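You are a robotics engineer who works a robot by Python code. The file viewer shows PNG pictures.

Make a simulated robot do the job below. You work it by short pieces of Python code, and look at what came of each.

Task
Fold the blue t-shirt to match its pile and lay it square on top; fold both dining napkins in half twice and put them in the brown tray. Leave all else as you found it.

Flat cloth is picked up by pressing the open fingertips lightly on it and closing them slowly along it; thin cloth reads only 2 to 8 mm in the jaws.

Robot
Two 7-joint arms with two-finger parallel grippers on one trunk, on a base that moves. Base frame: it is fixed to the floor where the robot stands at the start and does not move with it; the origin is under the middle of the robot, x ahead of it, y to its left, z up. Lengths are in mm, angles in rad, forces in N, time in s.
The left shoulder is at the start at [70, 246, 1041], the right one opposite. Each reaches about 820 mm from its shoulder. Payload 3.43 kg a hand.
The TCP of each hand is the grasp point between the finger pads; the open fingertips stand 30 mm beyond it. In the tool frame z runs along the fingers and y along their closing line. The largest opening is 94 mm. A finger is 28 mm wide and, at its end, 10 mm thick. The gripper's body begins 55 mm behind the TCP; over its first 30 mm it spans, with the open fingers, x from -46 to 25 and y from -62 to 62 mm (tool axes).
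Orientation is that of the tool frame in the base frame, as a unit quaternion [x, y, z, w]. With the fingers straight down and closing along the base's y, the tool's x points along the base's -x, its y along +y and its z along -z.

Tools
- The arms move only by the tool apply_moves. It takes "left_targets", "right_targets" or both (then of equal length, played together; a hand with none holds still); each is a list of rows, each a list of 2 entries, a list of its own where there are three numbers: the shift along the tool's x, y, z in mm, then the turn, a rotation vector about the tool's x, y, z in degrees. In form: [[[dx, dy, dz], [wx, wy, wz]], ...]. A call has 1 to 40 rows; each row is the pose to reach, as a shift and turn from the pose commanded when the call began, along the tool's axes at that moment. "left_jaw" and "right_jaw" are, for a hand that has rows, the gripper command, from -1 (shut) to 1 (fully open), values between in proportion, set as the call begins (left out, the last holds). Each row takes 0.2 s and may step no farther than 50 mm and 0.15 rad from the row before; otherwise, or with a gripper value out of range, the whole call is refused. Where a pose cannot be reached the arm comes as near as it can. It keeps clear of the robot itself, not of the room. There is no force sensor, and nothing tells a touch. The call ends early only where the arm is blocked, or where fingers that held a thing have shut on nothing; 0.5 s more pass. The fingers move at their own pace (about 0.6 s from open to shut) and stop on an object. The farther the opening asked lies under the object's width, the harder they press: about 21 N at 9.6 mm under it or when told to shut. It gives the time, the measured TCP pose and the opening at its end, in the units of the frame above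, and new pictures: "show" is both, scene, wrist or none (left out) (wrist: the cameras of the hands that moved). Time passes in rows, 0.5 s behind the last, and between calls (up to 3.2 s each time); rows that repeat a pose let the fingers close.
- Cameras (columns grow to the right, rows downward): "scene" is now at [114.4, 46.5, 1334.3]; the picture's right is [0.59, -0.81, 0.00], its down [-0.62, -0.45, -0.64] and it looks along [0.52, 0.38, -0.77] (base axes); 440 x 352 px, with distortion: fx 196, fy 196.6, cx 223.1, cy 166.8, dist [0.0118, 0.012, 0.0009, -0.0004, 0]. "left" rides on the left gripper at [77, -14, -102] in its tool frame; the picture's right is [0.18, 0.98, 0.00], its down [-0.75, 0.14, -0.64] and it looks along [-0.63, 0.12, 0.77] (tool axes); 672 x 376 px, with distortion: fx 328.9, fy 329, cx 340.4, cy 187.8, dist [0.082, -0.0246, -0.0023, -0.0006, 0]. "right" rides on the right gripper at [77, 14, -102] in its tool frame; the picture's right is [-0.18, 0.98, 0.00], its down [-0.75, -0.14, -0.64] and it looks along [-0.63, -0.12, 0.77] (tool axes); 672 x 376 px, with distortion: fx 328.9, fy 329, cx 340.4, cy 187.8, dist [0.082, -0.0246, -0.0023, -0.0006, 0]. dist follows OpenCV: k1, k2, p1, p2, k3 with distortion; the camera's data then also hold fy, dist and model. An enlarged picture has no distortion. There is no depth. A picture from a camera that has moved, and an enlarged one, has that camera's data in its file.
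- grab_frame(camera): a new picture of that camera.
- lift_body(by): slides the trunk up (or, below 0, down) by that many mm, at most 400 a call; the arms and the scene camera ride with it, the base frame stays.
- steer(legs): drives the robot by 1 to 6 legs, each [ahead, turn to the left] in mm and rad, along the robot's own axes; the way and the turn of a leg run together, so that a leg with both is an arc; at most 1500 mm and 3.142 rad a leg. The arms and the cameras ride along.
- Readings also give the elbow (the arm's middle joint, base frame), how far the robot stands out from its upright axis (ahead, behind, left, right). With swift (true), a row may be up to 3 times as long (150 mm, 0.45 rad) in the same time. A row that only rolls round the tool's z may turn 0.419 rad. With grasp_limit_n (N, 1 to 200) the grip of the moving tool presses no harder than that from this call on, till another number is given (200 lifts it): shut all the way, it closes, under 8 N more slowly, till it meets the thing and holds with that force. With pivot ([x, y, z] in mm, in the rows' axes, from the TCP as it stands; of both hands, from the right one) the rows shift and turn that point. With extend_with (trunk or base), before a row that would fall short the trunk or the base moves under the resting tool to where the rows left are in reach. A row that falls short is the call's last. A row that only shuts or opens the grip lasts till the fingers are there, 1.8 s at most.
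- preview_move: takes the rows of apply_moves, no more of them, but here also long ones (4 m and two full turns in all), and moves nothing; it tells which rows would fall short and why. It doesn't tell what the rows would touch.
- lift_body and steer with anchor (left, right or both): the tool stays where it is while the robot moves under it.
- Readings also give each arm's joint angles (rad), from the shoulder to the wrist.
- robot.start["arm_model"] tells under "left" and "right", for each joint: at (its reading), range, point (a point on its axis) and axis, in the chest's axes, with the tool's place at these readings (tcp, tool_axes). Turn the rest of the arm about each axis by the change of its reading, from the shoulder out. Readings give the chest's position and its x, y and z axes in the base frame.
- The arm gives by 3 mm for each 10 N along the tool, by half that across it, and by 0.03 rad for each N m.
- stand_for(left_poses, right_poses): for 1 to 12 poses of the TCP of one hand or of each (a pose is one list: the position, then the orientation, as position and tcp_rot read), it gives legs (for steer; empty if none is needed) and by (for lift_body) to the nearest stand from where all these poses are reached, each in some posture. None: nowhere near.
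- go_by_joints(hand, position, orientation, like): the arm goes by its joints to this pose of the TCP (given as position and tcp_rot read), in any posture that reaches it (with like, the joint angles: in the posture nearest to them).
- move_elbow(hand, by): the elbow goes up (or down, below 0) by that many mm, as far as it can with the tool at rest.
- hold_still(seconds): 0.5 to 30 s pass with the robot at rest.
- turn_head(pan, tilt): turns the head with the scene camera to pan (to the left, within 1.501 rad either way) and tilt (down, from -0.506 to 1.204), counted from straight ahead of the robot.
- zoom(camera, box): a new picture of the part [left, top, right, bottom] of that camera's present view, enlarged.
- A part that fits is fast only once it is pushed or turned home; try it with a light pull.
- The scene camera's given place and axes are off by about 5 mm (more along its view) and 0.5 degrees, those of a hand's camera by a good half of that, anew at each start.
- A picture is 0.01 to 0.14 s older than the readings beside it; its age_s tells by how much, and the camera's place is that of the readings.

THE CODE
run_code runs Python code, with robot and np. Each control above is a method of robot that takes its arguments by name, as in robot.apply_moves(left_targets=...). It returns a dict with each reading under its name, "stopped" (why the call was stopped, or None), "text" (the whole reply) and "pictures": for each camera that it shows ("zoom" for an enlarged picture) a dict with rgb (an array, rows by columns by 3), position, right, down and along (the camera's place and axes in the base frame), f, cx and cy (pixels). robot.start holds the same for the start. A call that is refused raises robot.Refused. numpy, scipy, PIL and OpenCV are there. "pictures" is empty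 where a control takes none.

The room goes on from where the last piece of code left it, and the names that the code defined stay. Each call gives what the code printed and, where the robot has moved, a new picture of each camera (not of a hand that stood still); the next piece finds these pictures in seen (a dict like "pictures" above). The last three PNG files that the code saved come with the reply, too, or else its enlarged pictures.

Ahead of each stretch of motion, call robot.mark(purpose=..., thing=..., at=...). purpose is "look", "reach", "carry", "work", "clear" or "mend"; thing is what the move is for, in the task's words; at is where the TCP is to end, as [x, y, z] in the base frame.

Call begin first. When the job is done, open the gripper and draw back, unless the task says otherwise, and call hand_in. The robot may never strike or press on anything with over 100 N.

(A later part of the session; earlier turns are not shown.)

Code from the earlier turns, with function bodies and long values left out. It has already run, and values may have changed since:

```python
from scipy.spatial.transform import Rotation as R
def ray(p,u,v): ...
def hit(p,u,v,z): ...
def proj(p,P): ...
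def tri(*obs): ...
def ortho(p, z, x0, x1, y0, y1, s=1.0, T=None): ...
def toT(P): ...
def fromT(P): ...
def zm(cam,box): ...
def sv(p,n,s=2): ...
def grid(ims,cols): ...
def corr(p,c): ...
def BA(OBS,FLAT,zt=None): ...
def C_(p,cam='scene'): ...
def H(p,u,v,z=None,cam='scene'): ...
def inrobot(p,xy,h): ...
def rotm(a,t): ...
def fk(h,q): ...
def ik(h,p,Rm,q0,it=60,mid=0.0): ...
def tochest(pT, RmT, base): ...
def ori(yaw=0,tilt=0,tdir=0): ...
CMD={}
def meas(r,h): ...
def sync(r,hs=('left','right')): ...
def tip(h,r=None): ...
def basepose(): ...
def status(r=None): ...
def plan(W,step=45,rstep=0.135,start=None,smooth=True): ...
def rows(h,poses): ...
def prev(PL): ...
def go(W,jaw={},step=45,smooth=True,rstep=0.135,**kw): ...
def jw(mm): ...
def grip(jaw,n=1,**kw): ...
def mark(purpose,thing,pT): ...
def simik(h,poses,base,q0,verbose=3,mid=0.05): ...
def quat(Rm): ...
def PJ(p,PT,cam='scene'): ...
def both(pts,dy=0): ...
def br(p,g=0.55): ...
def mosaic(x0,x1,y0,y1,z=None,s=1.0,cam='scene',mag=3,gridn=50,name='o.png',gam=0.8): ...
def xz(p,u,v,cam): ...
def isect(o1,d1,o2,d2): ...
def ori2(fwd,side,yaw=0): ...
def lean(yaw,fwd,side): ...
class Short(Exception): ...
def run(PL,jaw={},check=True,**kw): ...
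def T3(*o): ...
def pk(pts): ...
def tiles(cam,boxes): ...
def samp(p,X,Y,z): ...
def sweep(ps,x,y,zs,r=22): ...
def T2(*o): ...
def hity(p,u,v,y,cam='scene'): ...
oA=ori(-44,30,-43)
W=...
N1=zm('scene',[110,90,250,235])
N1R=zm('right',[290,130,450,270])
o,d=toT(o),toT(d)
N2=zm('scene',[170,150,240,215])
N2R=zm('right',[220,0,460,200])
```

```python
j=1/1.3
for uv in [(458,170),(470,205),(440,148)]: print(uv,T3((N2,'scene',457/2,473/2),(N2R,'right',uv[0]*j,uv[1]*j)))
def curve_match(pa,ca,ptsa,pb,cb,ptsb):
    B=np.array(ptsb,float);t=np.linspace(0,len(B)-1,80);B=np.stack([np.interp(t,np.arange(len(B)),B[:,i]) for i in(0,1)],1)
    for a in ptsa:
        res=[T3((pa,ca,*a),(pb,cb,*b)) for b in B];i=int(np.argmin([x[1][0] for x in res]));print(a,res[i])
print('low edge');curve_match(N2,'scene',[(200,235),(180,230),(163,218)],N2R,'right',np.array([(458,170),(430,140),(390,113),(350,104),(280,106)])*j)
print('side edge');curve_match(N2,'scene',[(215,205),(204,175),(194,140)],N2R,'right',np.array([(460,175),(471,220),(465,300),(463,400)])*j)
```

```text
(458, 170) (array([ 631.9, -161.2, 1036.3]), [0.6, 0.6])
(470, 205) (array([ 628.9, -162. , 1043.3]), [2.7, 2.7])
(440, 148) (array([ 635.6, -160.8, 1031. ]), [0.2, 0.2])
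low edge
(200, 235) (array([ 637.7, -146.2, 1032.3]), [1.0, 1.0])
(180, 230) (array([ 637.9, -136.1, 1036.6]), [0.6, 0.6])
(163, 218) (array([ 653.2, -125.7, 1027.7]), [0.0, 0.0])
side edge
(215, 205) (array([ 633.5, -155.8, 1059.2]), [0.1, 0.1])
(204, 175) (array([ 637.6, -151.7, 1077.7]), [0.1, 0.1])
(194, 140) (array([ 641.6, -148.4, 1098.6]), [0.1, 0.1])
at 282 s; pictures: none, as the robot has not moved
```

```python
mark('reach','red napkin second corner',(636,-166,1051))
r=go({'right':[((636,-136,1050),ori(90,88,90))]},jaw={'right':jw(44)},step=22)
r=grip({'right':-1});status()
N2=zm('scene',[170,150,250,215]);N2R=zm('right',[220,0,460,200]);sv(grid([br(N2,.8),br(N2R,1)],2),'a.png',1.2)
```

```text
t 284.4 stopped None base [ 151.6 -178.9   -4.1 1164.2]
  left tip [ 640.1  -90.4 1310.4] cmd [ 640.  -90. 1310.] w 1.6 q [2.16, 0.7, 1.73, 1.35, -0.09, -2.17, 0.2] elb [ 448.  211. 1303.]
  right tip [ 637.  -135.6 1048.8] cmd [ 636. -136. 1050.] w 1.9 q [1.18, 0.7, 1.74, 1.72, -0.14, -0.74, -1.38] elb [ 416. -608. 1078.]
at 285 s; pictures: scene, right, a.png
```

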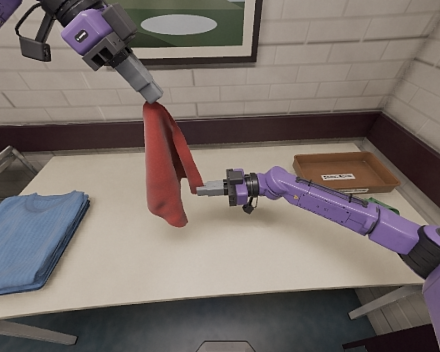

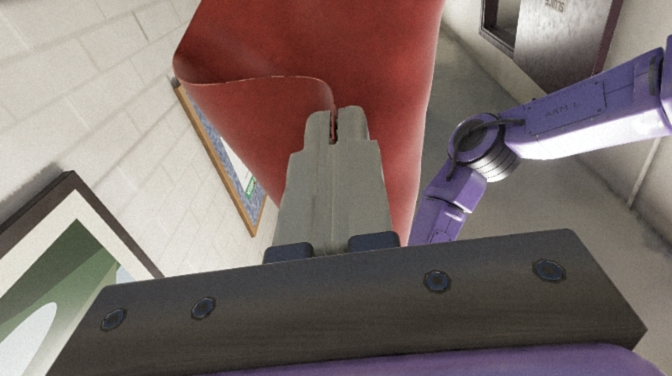

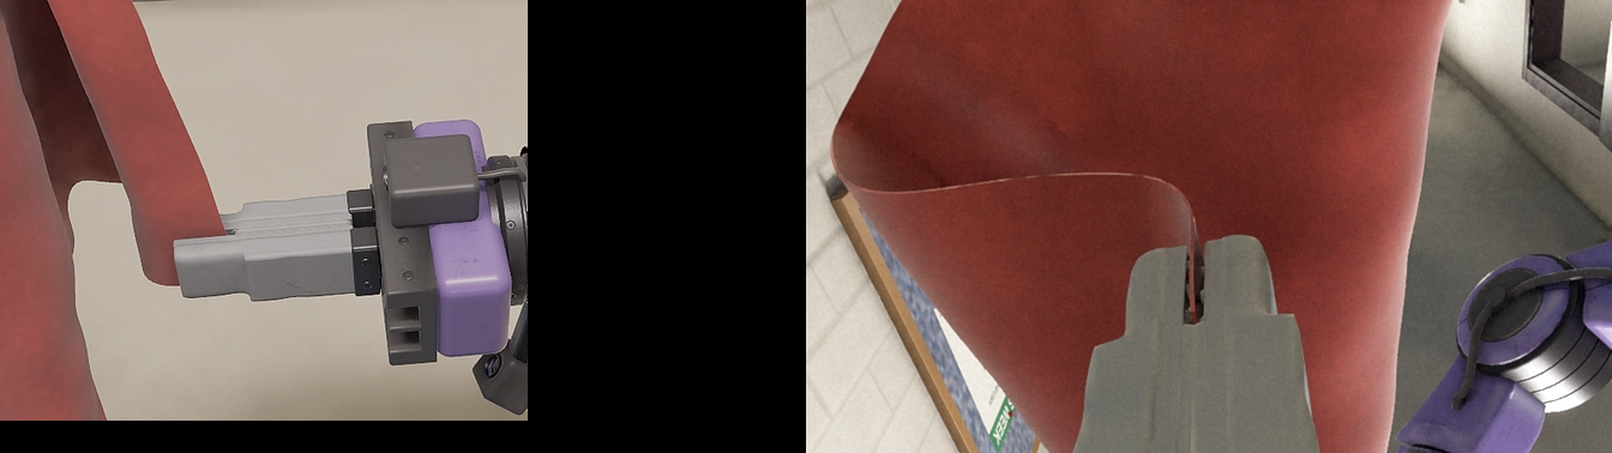

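```python
mark('work','red napkin',(590,-290,1150))
W={'left':[((622,-42,1245),None),((600,-22,1165),None),((590,-21,1112),None)],
   'right':[((620,-222,1062),ori(90,48,90)),((600,-276,1095),ori(90,16,90)),((590,-290,1124),ori(90,2,90))]}
r=go(W,step=32);status()
N3=zm('scene',[130,110,310,260]);sv(br(N3,.8),'a.png',2.2)
```

```text
t 287.7 stopped None base [ 151.5 -178.5   -4.1 1164.7]
  left tip [ 589.   -23.9 1112.2] cmd [ 590.  -21. 1112.] w 1.6 q [1.83, 1.26, 1.7, 2.05, -0.46, -1.73, -0.12] elb [ 369.  319. 1198.]
  right tip [ 590.5 -286.9 1124. ] cmd [ 590. -290. 1124.] w 1.9 q [2.4, 0.51, 1.13, 1.75, -0.31, -1.75, -0.06] elb [ 384. -561. 1352.]
at 288 s; pictures: scene, right, left, a.png
```

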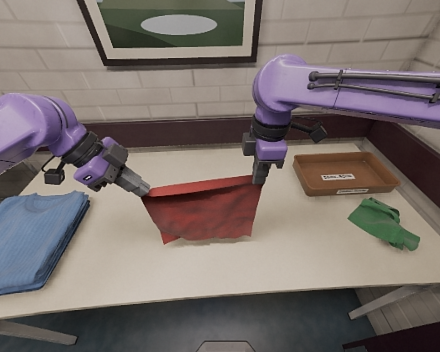

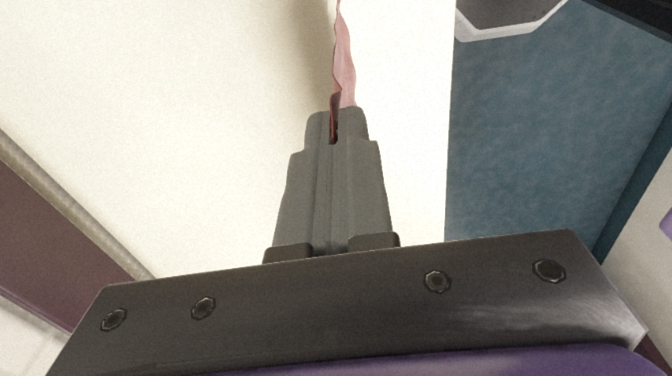

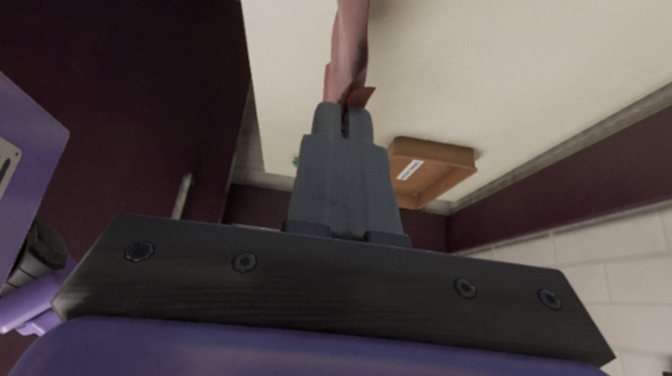

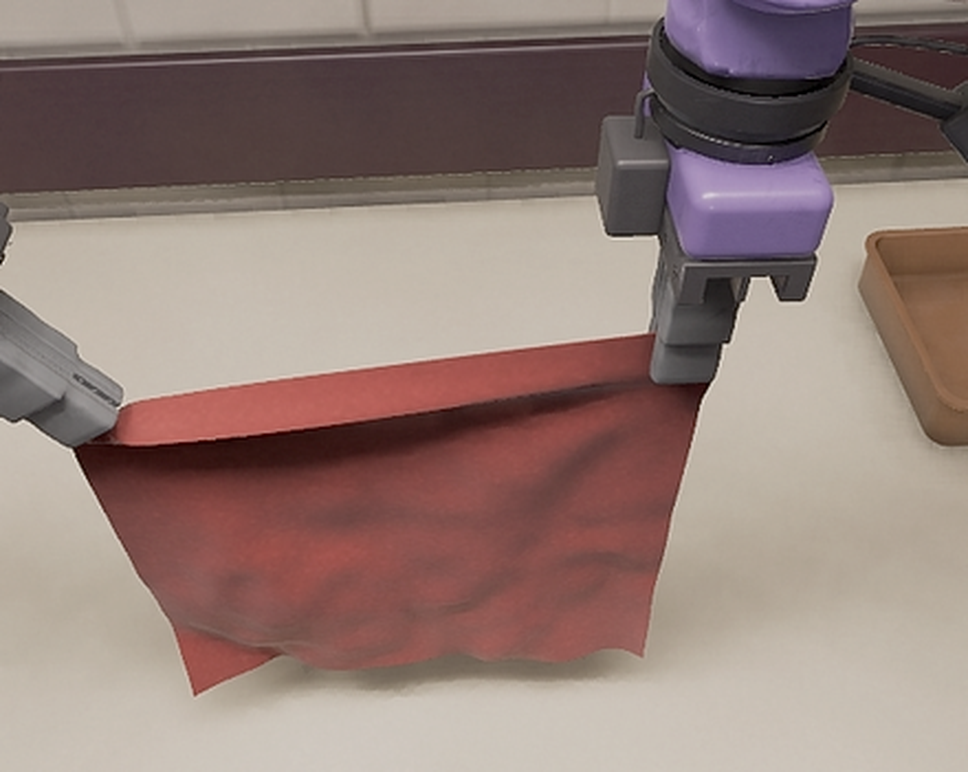

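```python
def nap(pts,yl,yr,sl=30,sr=2,dzl=-12):
    return {'left':[((x,yl,z+dzl),R.from_euler('y',-t,degrees=True).as_matrix()@ori(-90,sl,-90)) for x,z,t in pts],
            'right':[((x,yr,z),R.from_euler('y',-t,degrees=True).as_matrix()@ori(90,sr,90)) for x,z,t in pts]}
mark('work','red napkin',(752,-286,950))
r=go(nap([(556,1085,0),(570,1058,0),(660,1008,4),(756,922,8)],-24,-286),step=[25,18,26,24]);status()
M=mosaic(500,900,-380,70,s=0.5,z=782,name='c.png')
```

```text
t 291.4 stopped None base [ 151.8 -178.6   -4.1 1165.6]
  left tip [755.1 -25.6 909.4] cmd [756. -24. 910.] w 1.6 q [1.4, 0.93, 1.62, 1.51, -0.93, -1.26, -0.73] elb [ 447.  263. 1134.]
  right tip [ 756.5 -284.6  922. ] cmd [ 756. -286.  922.] w 1.9 q [1.86, 0.26, 1.05, 1.25, -0.85, -1.35, -0.39] elb [ 479. -498. 1232.]
at 292 s; pictures: scene, right, left, c.png
```

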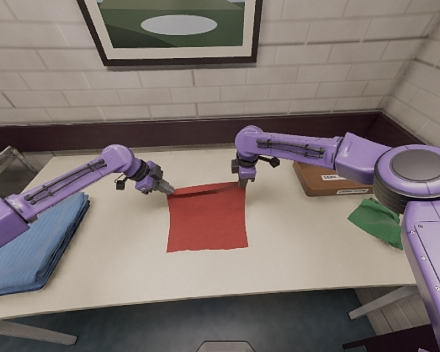

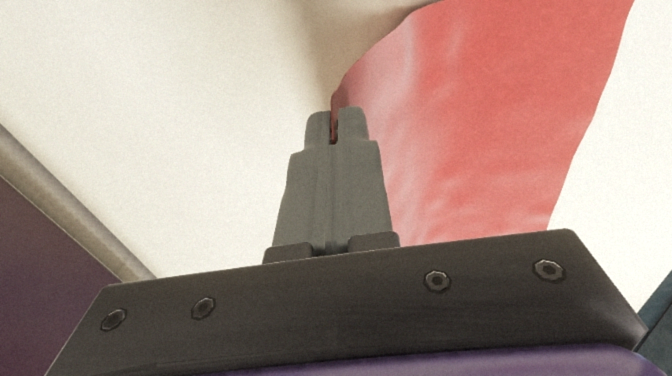

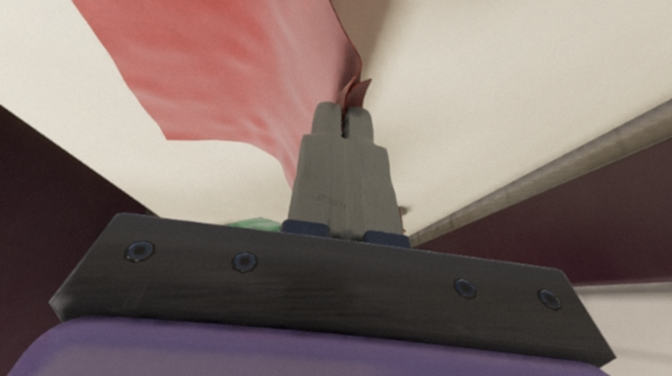

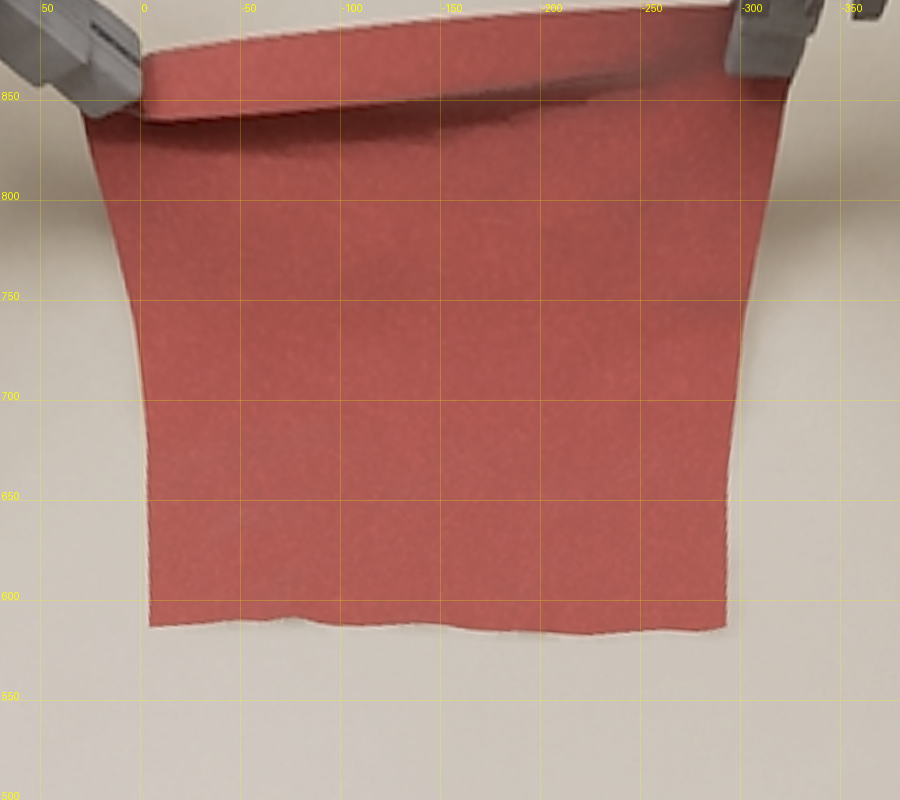

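```python
def nap2(pts,yl,yr,sl=30,sr=2):
    W={'left':[],'right':[]}
    for x,z,t in pts:
        Ry=R.from_euler('y',-t,degrees=True).as_matrix()
        W['right'].append(((x,yr,z),Ry@ori(90,sr,90)))
        W['left'].append((np.array([x,yl,z])+Ry@np.array([0,0,-12.]),Ry@ori(-90,sl,-90)))
    return W
mark('work','red napkin',(586,-283,826))
r=go(nap2([(725,905,18),(665,852,40),(612,812,56)],-26,-283),step=20);status()
M=mosaic(500,900,-380,70,s=0.5,z=782,name='c.png')
a=zm('left',[200,0,500,200]);b_=zm('right',[180,0,480,200]);sv(grid([br(a,.8),br(b_,1)],2),'a.png',1.1)
```

```text
t 296.2 stopped None base [ 151.6 -178.8   -4.1 1165.1]
  left tip [622.7 -26.5 804.8] cmd [621.9 -26.  805.3] w 1.6 q [1.96, 0.44, 0.05, 2.19, -1.08, 1.29, -1.99] elb [ 501.  166. 1236.]
  right tip [ 612.7 -282.5  811.5] cmd [ 612. -283.  812.] w 1.9 q [1.67, 0.33, 0.7, 2.15, -2.5, -1.62, 1.26] elb [ 478. -525. 1170.]
at 296 s; pictures: scene, right, left, c.png, a.png
```

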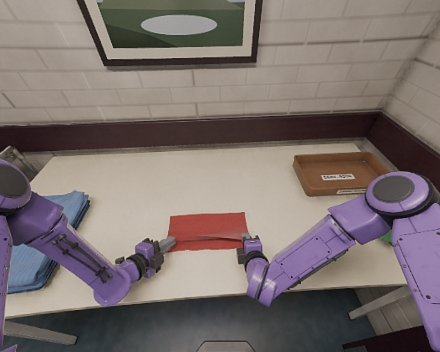

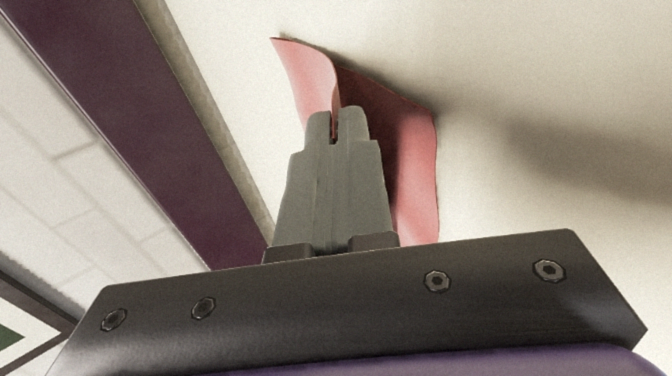

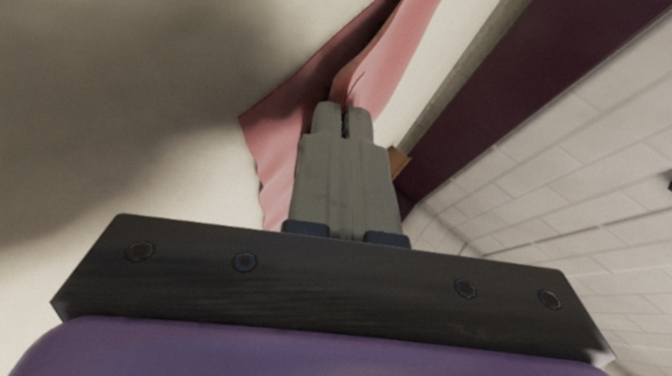

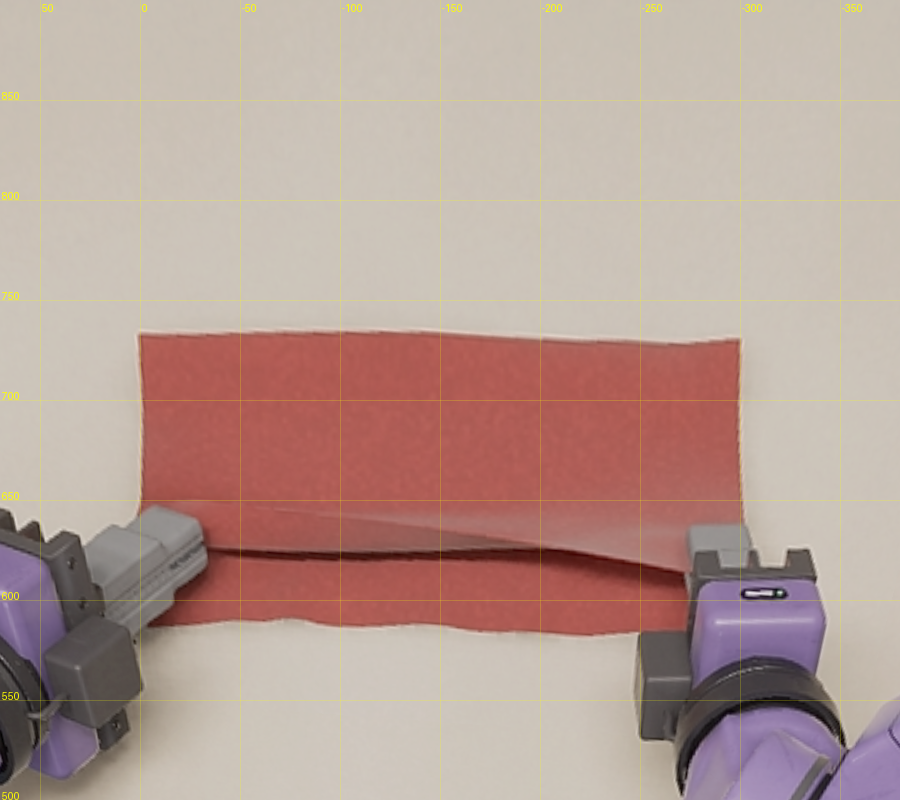

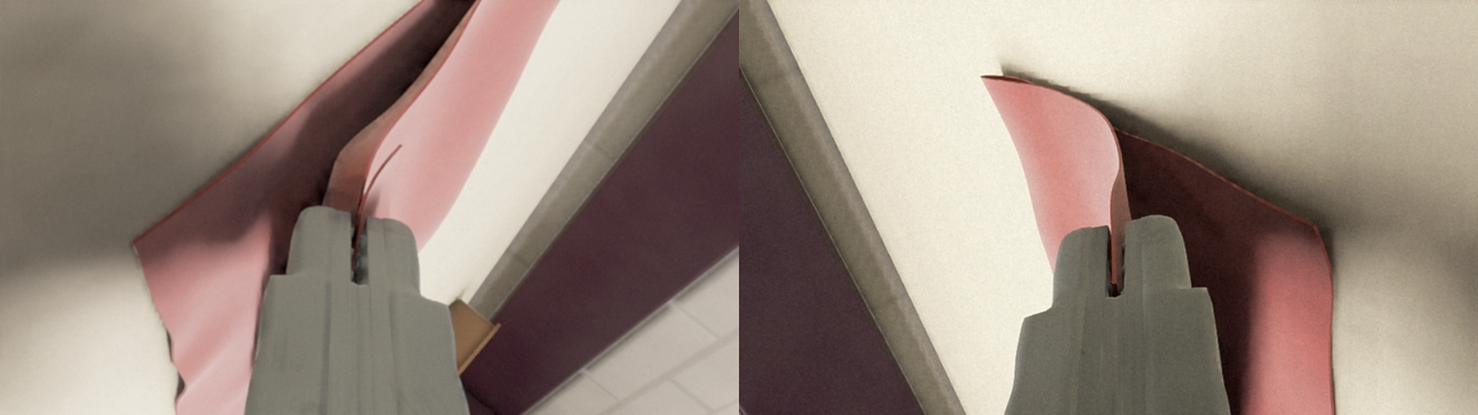

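```python
mark('clear','red napkin',(540,-283,880))
r=grip({'left':jw(20),'right':jw(28)})
r=go(nap2([(598,820,54),(575,836,48),(560,875,35)],-24,-285),step=[10,16,30]);status()
M=mosaic(500,900,-380,70,s=0.5,z=784,name='c.png')
a=zm('scene',[155,195,265,265]);sv(br(a,.8),'a.png',2.2)
```

```text
t 298.6 stopped None base [ 151.8 -178.6   -4.1 1166.1]
  left tip [567.5 -24.  864.5] cmd [566.9 -24.  865.2] w 19.8 q [2.42, 0.38, -0.09, 2.48, -0.99, 0.78, -1.48] elb [ 445.  158. 1349.]
  right tip [ 560.4 -284.1  874.4] cmd [ 560. -285.  875.] w 27.9 q [1.98, 0.48, 0.83, 2.38, -2.01, -1.32, 0.88] elb [ 448. -561. 1255.]
at 299 s; pictures: scene, right, left, c.png, a.png
```

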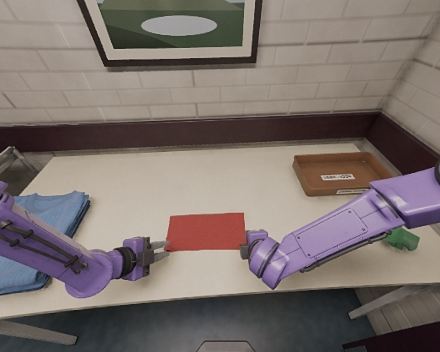

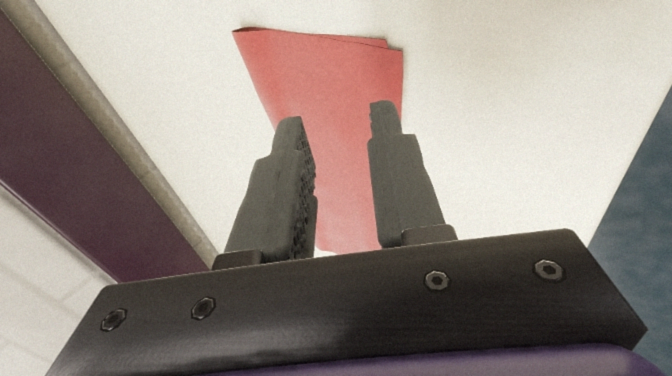

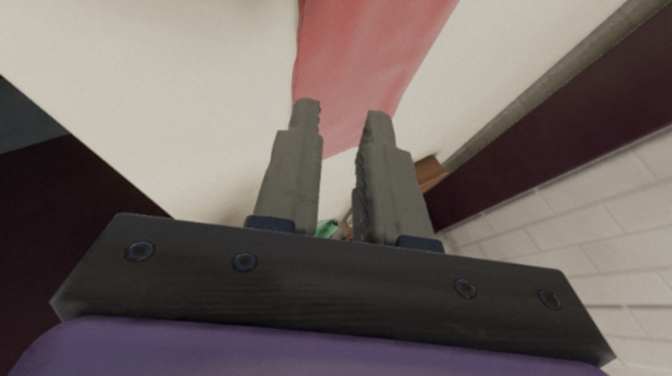

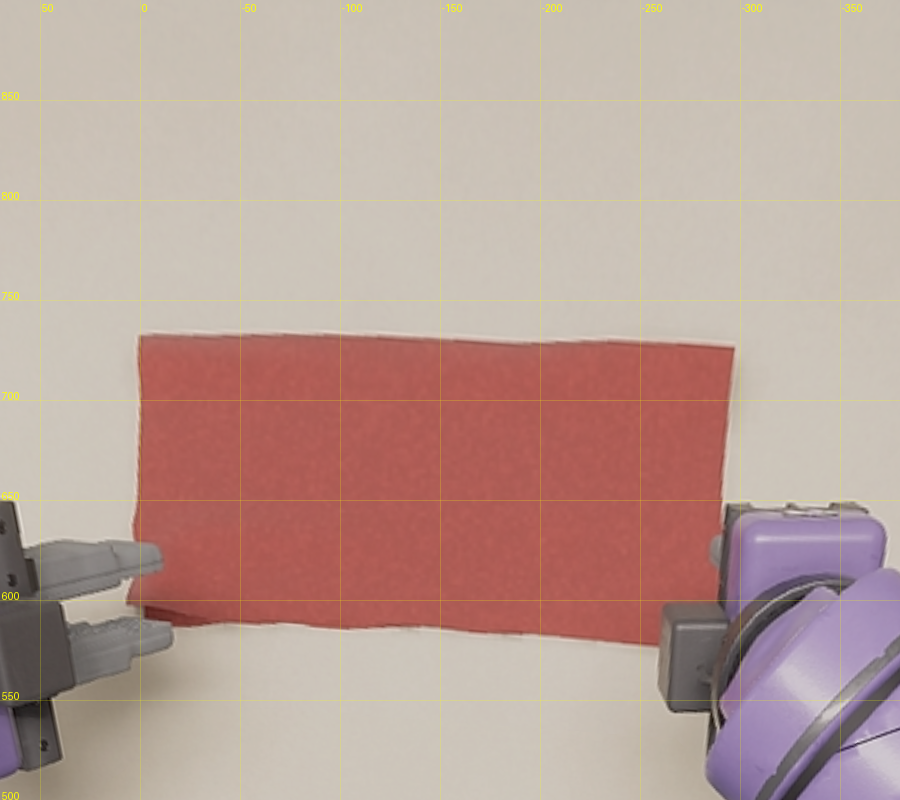

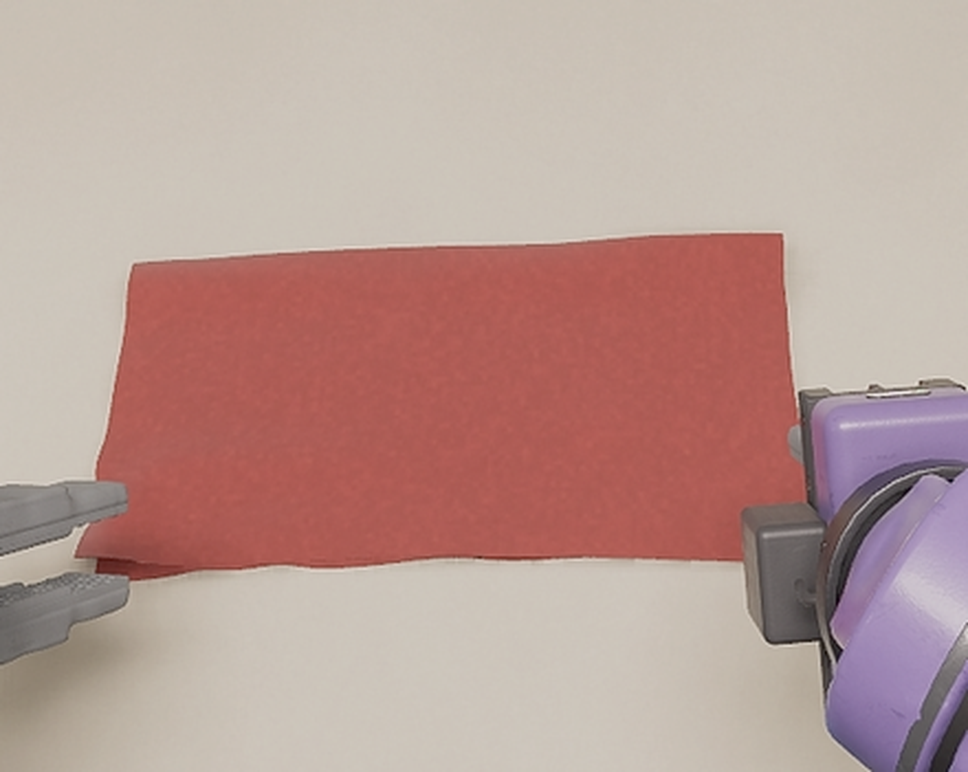

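```python
import inspect
status()
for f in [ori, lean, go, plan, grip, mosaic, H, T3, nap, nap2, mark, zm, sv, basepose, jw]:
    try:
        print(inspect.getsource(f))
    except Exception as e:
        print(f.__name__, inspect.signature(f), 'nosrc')
r=robot.grab_frame(camera='scene')
sv(r['pictures']['scene'],'s.png',2)
```

```text
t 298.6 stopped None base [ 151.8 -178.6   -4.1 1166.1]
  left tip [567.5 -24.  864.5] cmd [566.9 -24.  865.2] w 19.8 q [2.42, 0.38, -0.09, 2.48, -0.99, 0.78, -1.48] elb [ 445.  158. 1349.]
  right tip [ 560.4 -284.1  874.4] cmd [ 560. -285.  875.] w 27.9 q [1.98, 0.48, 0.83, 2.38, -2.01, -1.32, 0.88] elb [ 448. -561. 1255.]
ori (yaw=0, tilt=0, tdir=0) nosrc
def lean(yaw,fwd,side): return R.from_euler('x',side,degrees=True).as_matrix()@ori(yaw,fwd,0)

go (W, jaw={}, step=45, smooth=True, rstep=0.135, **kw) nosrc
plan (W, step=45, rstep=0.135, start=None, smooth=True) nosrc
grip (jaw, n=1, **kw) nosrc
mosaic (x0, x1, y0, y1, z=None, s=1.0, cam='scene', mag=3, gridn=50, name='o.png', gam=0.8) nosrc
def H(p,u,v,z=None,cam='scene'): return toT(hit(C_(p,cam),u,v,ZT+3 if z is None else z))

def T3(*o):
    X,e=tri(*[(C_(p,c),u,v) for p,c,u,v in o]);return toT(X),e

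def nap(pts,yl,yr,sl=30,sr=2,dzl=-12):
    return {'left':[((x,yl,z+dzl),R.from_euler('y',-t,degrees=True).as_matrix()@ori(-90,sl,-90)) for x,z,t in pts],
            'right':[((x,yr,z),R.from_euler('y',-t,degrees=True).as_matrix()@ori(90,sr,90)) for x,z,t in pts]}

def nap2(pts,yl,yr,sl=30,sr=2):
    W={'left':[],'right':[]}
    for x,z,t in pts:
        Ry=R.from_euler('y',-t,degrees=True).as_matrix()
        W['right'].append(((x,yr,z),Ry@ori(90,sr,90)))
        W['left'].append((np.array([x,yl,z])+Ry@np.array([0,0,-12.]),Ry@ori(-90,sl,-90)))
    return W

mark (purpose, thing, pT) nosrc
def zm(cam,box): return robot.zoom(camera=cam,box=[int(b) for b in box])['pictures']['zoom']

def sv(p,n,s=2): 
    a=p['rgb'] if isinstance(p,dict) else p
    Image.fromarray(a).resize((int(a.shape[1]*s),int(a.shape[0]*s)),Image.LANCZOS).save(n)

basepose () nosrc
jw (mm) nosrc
at 299 s; pictures: s.png
```

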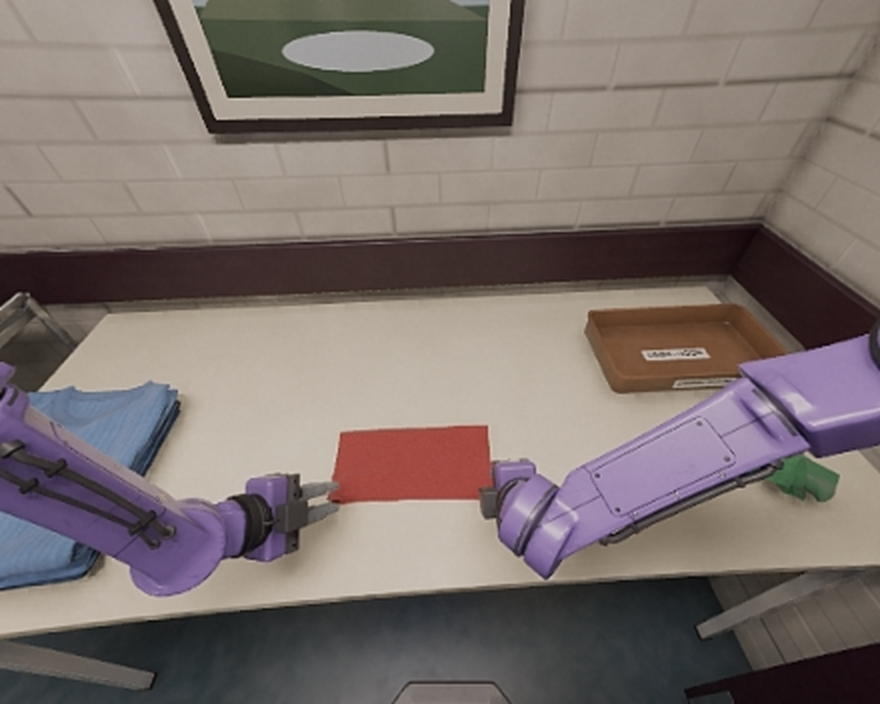

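```python
zt=zm('scene',[280,135,420,215]); sv(zt,'zt.png',1.5); print(zt['rgb'].shape)
zn=zm('scene',[155,200,265,265]); sv(zn,'zn.png',1.5); print(zn['rgb'].shape)
mosaic(500,820,-400,100,z=783,s=1.6,name='o.png')
```

```text
(351, 440, 3)
(351, 440, 3)
at 299 s; pictures: zt.png, zn.png, o.png
```

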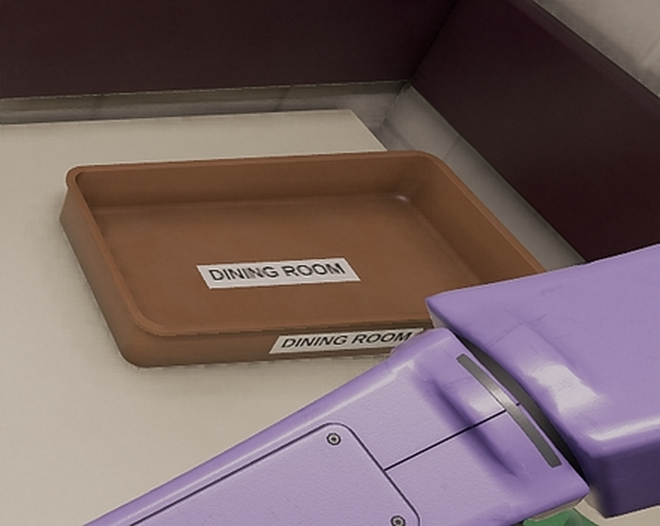

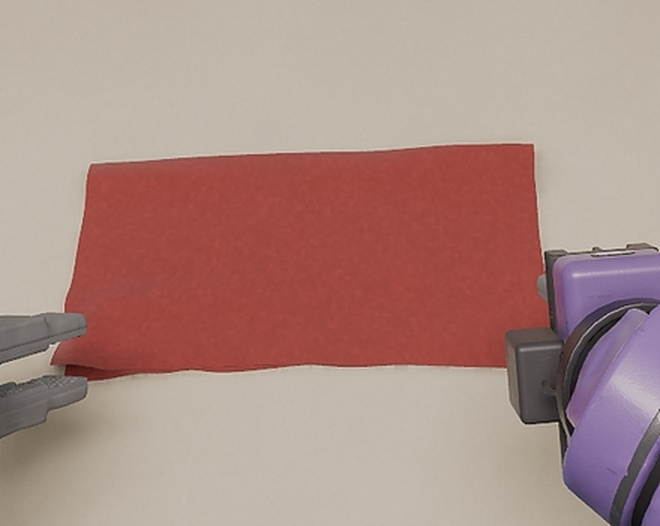

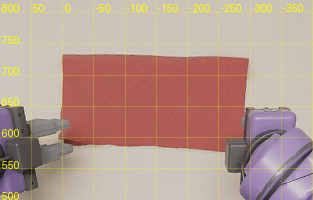

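```python
def Hz(p,u,v,z,s=1.5): return np.round(H(p,u/s,v/s,z,'scene'),0)
print('bottom NL',Hz(zt,135,366,780.5),Hz(zt,122,355,780.5),'FL',Hz(zt,60,222,780.5),'front',Hz(zt,270,360,780.5),Hz(zt,380,356,780.5))
for z in (810,820,830,840,850):
    print(z,'NL',Hz(zt,152,336,z),Hz(zt,129,318,z),'FL',Hz(zt,66,180,z),Hz(zt,80,167,z),'FR',Hz(zt,420,151,z),Hz(zt,440,160,z),'R',Hz(zt,540,268,z),'front',Hz(zt,420,321,z))
print('floor',Hz(zt,95,210,784),Hz(zt,400,195,784),Hz(zt,196,265,784),Hz(zt,360,280,784))
for p in [(90,164),(534,144),(540,368),(65,378),(52,362)]: print(Hz(zn,*p,783))
```

```text
bottom NL [ 789. -589.  780.] [ 802. -582.  780.] FL [ 978. -583.  780.] front [ 787. -714.  780.] [ 784. -816.  780.]
810 NL [ 799. -600.  810.] [ 821. -587.  810.] FL [1011. -593.  810.] [1030. -615.  810.] FR [1028. -991.  810.] [ 1012. -1003.   810.] R [  852. -1000.   810.] front [ 798. -847.  810.]
820 NL [ 791. -594.  820.] [ 813. -581.  820.] FL [1000. -587.  820.] [1019. -608.  820.] FR [1017. -978.  820.] [1001. -990.  820.] R [ 844. -988.  820.] front [ 790. -837.  820.]
830 NL [ 783. -587.  830.] [ 805. -575.  830.] FL [ 989. -581.  830.] [1008. -602.  830.] FR [1006. -966.  830.] [ 990. -978.  830.] R [ 835. -975.  830.] front [ 782. -827.  830.]
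840 NL [ 776. -581.  840.] [ 796. -569.  840.] FL [ 978. -574.  840.] [ 996. -595.  840.] FR [ 995. -954.  840.] [ 979. -966.  840.] R [ 827. -963.  840.] front [ 775. -817.  840.]
850 NL [ 768. -575.  850.] [ 788. -563.  850.] FL [ 967. -568.  850.] [ 985. -589.  850.] FR [ 983. -942.  850.] [ 968. -953.  850.] R [ 818. -951.  850.] front [ 767. -807.  850.]
floor [ 990. -624.  784.] [ 988. -957.  784.] [ 904. -695.  784.] [ 873. -846.  784.]
[733.   0. 783.]
[ 727. -298.  783.]
[ 575. -279.  783.]
[590.  -3. 783.]
[600.   6. 783.]
at 299 s; pictures: none, as the robot has not moved
```

```python
for p in [(541,250),(537,200),(66,300),(80,230),(300,366),(300,153),(480,367),(150,372)]: print(Hz(zn,*p,783))
def oriz(yaw,fwd,side=0): 
    return R.from_euler('z',yaw,degrees=True).as_matrix()@lean(0,fwd,side)
print(np.round(lean(0,15,-35),2))
W={'right':[((610,-215,880),ori(45,25,0)),((660,-148,835),oriz(-1.5,15)),((663,-148,800),oriz(-1.5,15))],
   'left':[((600,20,930),lean(-90,20,-45)),((630,60,1000),ori(-90,70,-90)),((640,70,1020),ori(-90,85,-90))]}
print(np.round(CMD['left'][1] if isinstance(CMD['left'],(tuple,list)) else CMD['left'],2))
print(np.round(lean(-90,20,-45),2)); print(np.round(ori(-90,70,-90),2))
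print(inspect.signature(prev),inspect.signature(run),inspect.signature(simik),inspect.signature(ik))
P=plan(W); print(prev(P))
```

```text
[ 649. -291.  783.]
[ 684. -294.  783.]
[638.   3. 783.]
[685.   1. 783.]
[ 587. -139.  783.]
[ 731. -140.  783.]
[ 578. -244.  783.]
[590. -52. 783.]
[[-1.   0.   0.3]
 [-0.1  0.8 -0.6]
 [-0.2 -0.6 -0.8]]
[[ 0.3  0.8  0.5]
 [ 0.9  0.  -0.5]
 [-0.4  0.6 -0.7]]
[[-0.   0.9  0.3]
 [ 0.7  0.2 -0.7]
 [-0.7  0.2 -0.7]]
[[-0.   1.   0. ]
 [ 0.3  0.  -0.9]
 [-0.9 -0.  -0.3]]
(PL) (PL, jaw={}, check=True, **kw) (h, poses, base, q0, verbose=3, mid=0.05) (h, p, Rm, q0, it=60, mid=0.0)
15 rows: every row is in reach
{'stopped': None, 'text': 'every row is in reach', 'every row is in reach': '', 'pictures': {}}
at 299 s; pictures: scene
```

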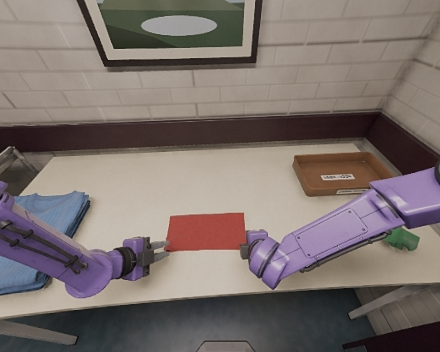

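```python
W={'right':[((610,-215,880),ori(45,25,0)),((660,-146,840),oriz(-1.5,15)),((664,-145,812),oriz(-1.5,15))],
   'left':[((600,20,930),lean(-90,20,-45)),((630,60,1000),ori(-90,70,-90)),((640,70,1020),ori(-90,85,-90))]}
mark('reach','red dining napkin',(664,-145,814))
r=go(W,jaw={'right':jw(46),'left':jw(50)},show='both')
status()
```

```text
t 302.2 stopped None base [ 151.1 -178.7   -4.1 1165.2]
  left tip [ 641.    70.  1019.2] cmd [ 640.   70. 1020.] w 49.6 q [2.3, 0.58, -0.29, 1.6, -2.86, 2.07, -0.15] elb [ 448.  212. 1302.]
  right tip [ 664.2 -144.9  811.5] cmd [ 664. -145.  812.] w 45.9 q [1.65, -0.0, 1.07, 1.41, -1.35, -1.23, 1.79] elb [ 495. -423. 1173.]
at 302 s; pictures: scene, right, left
```

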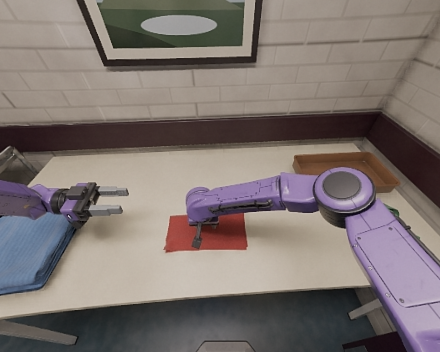

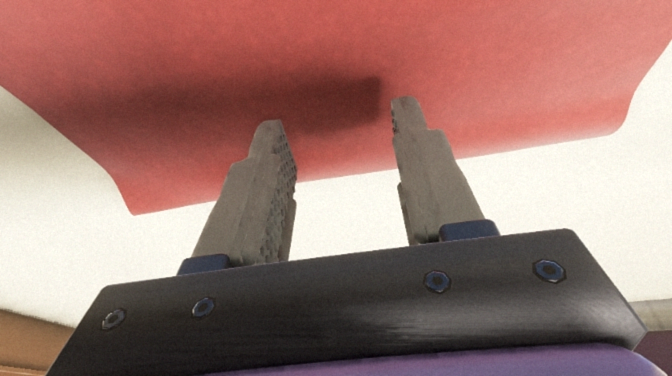

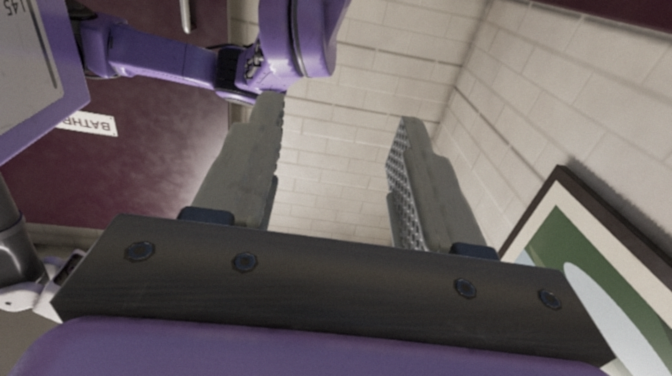

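```python
p=seen['right']
for uv in [(133,214),(618,131),(0,86),(671,42),(95,162),(637,90),(340,178)]: print(uv,np.round(H(p,*uv,z=784,cam='right')))
```

```text
(133, 214) [ 734. -314.  784.]
(618, 131) [731.   5. 784.]
(0, 86) [ 625. -292.  784.]
(671, 42) [674.   2. 784.]
(95, 162) [ 679. -294.  784.]
(637, 90) [700.   1. 784.]
(340, 178) [ 731. -159.  784.]
at 302 s; pictures: none, as the robot has not moved
```

```python
mark('reach','red dining napkin',(664,-145.5,783.5))
r=go({'right':[((664,-145.5,797),None),((664,-145.5,783.6),None)]},step=[16,7])
status()
mark('work','red dining napkin',(664,-145.5,783.5))
r=grip({'right':-1},show='both')
status()
```

```text
t 303.2 stopped None base [ 151.  -178.7   -4.1 1165.3]
  left tip [ 640.8   69.9 1019.3] cmd [ 640.   70. 1020.] w 49.6 q [2.3, 0.58, -0.29, 1.6, -2.85, 2.07, -0.15] elb [ 447.  213. 1302.]
  right tip [ 665.2 -145.2  784.9] cmd [ 664.  -145.5  783.6] w 45.9 q [1.6, -0.03, 1.03, 1.36, -1.39, -1.18, 1.78] elb [ 494. -415. 1159.]
t 308.4 stopped None base [ 151.  -178.5   -4.1 1165.4]
  left tip [ 640.5   70.2 1019.1] cmd [ 640.   70. 1020.] w 49.6 q [2.3, 0.58, -0.29, 1.6, -2.86, 2.07, -0.15] elb [ 447.  213. 1302.]
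  right tip [ 664.5 -145.   784.9] cmd [ 664.  -145.5  783.6] w 5.0 q [1.59, -0.02, 1.05, 1.37, -1.41, -1.19, 1.78] elb [ 494. -418. 1155.]
at 308 s; pictures: scene, right
```

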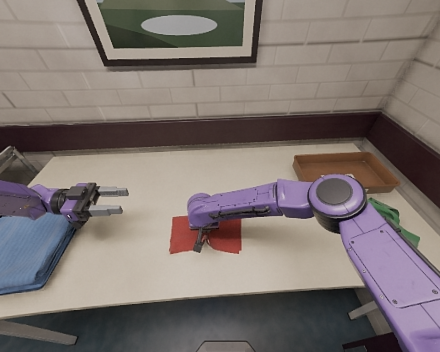

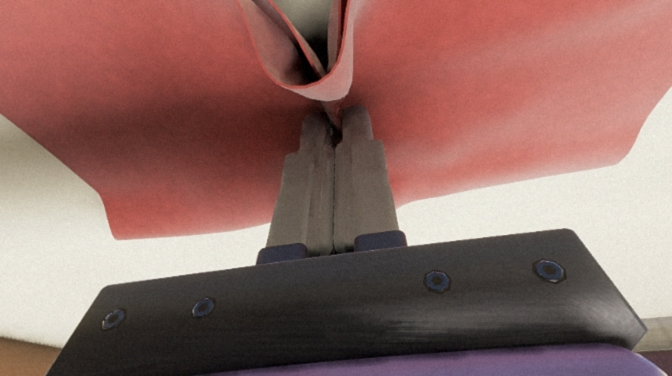

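```python
mark('work','red dining napkin',(680,-200,985))
r=go({'right':[((664,-145.5,860),None),((664,-148,925),None),((680,-200,985),oriz(-1,15))]},step=[25,25,35],show='both')
status()
z1=zm('scene',[190,190,280,262]); sv(z1,'z1.png',1.5)
sv(seen['left'] if 'left' not in r['pictures'] else r['pictures']['left'],'tmp.png',1)
pl=robot.grab_frame(camera='left')['pictures']['left']; sv(pl,'l.png',1)
```

```text
t 310.8 stopped None base [ 151.7 -178.4   -4.1 1164.8]
  left tip [ 641.1   70.4 1018.9] cmd [ 640.   70. 1020.] w 49.6 q [2.3, 0.58, -0.29, 1.6, -2.86, 2.07, -0.15] elb [ 447.  213. 1302.]
  right tip [ 681.3 -199.3  984.7] cmd [ 680. -200.  985.] w 1.9 q [1.95, 0.24, 1.24, 1.59, -1.03, -1.49, 1.69] elb [ 471. -492. 1261.]
at 311 s; pictures: scene, right, z1.png, tmp.png, l.png
```

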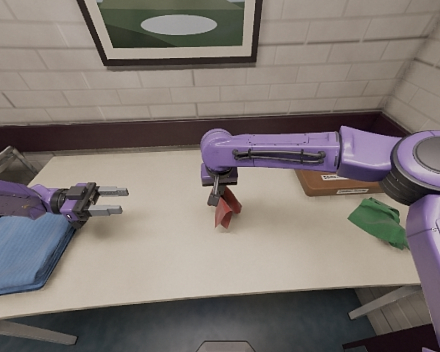

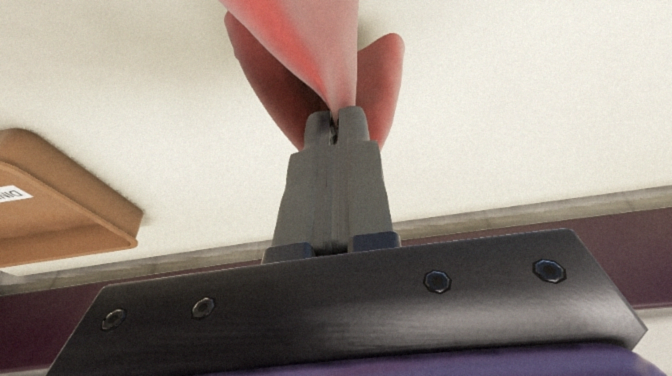

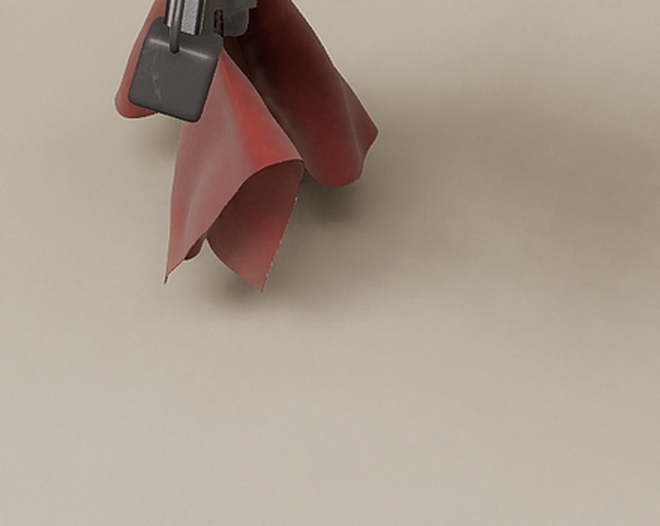

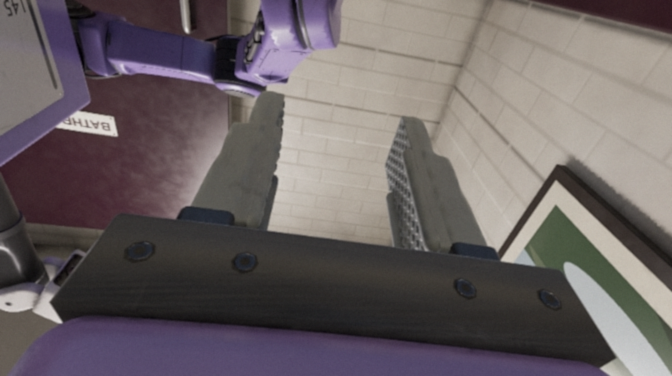

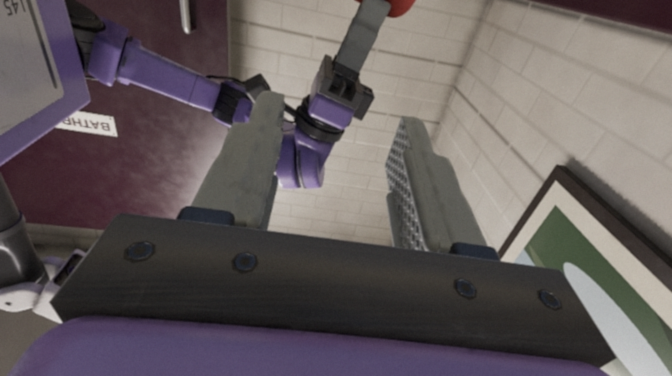

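```python
z1=zm('scene',[196,182,266,238]); sv(br(z1,0.75),'z1.png',2)
z2=zm('right',[200,0,440,190]); sv(z2,'z2.png',1.2)
z3=zm('scene',[335,185,425,257]); sv(br(z3,0.75),'z3.png',2)
```

```text
at 313 s; pictures: z1.png, z2.png, z3.png
```

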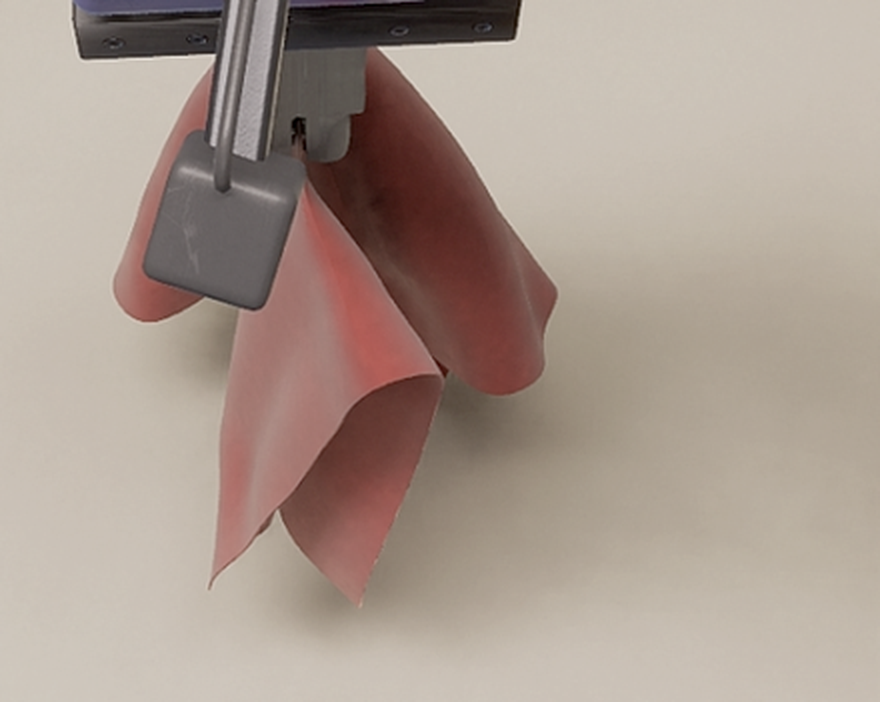

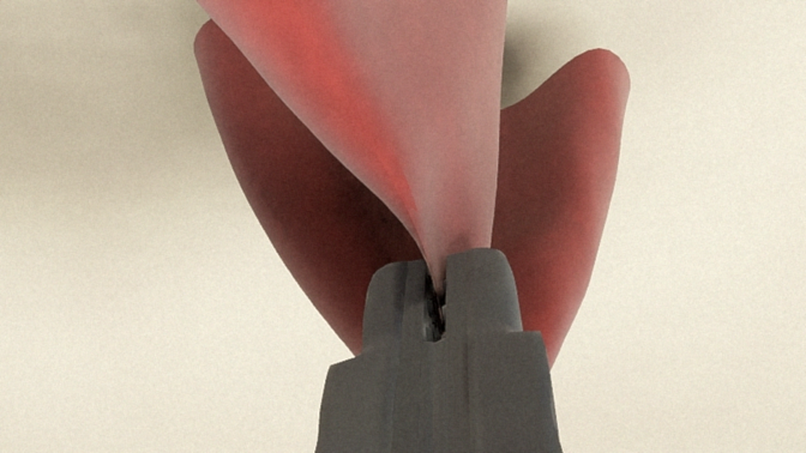

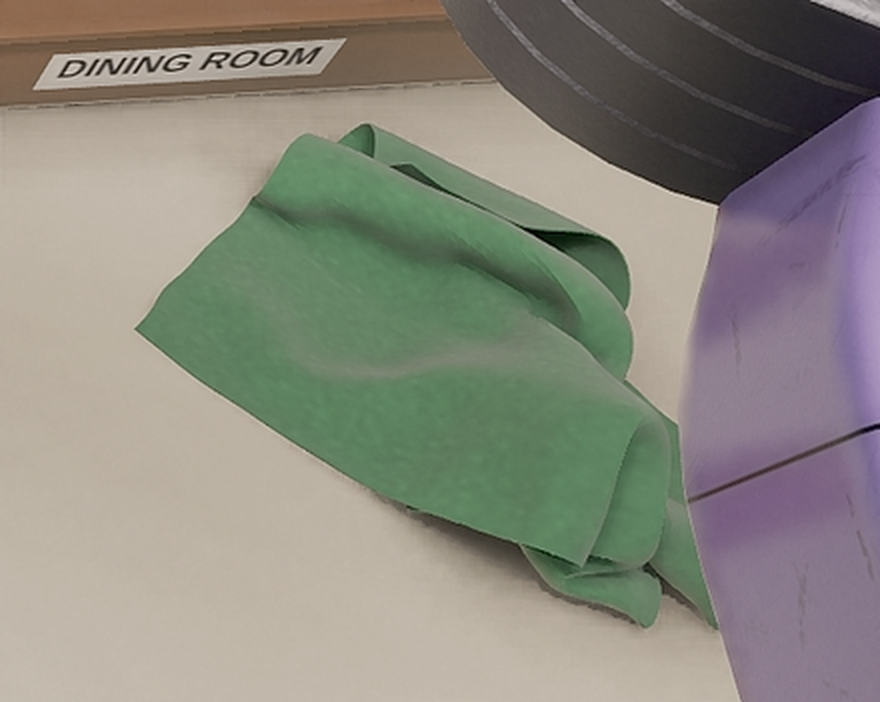

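```python
pin=np.array(tip('right'))+np.array([-5,0,6.])
print(pin, toT(np.array(z1['position'])))
def along(p,u,v,s,cam='scene',zs=np.arange(1000,779,-20),ref=pin):
    for z in zs:
        X=H(p,u/s,v/s,z,cam); print('  ',np.round(X),round(np.linalg.norm(X-ref)))
for nm,uv in [('C1',(210,588)),('C2',(360,606)),('crest',(440,376)),('notch',(277,512))]:
    print(nm); along(z1,*uv,2)
```

```text
[ 676.3 -199.3  990.7] [ 286.8 -188.1 1468.7]
C1
   [ 543. -174. 1000.] 136
   [ 554. -173.  980.] 125
   [ 565. -173.  960.] 118
   [ 576. -172.  940.] 116
   [ 587. -172.  920.] 117
   [ 598. -171.  900.] 123
   [ 609. -171.  880.] 133
   [ 620. -170.  860.] 145
   [ 631. -170.  840.] 160
   [ 642. -170.  820.] 177
   [ 653. -169.  800.] 194
   [ 664. -169.  780.] 213
C2
   [ 537. -204. 1000.] 140
   [ 548. -205.  980.] 129
   [ 558. -206.  960.] 122
   [ 569. -207.  940.] 119
   [ 580. -208.  920.] 120
   [ 591. -209.  900.] 125
   [ 601. -209.  880.] 134
   [ 612. -210.  860.] 146
   [ 623. -211.  840.] 160
   [ 633. -212.  820.] 176
   [ 644. -213.  800.] 194
   [ 655. -214.  780.] 212
crest
   [ 591. -226. 1000.] 90
   [ 604. -228.  980.] 79
   [ 617. -230.  960.] 74
   [ 630. -232.  940.] 76
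   [ 643. -233.  920.] 85
   [ 656. -235.  900.] 100
   [ 669. -237.  880.] 117
   [ 682. -239.  860.] 137
   [ 695. -240.  840.] 157
   [ 708. -242.  820.] 179
   [ 721. -244.  800.] 201
   [ 734. -246.  780.] 223
notch
   [ 560. -188. 1000.] 118
   [ 571. -189.  980.] 106
   [ 583. -189.  960.] 99
   [ 595. -189.  940.] 97
   [ 606. -189.  920.] 100
   [ 618. -189.  900.] 108
   [ 630. -189.  880.] 121
   [ 642. -190.  860.] 136
   [ 653. -190.  840.] 153
   [ 665. -190.  820.] 171
   [ 677. -190.  800.] 191
   [ 688. -190.  780.] 211
at 313 s; pictures: none, as the robot has not moved
```

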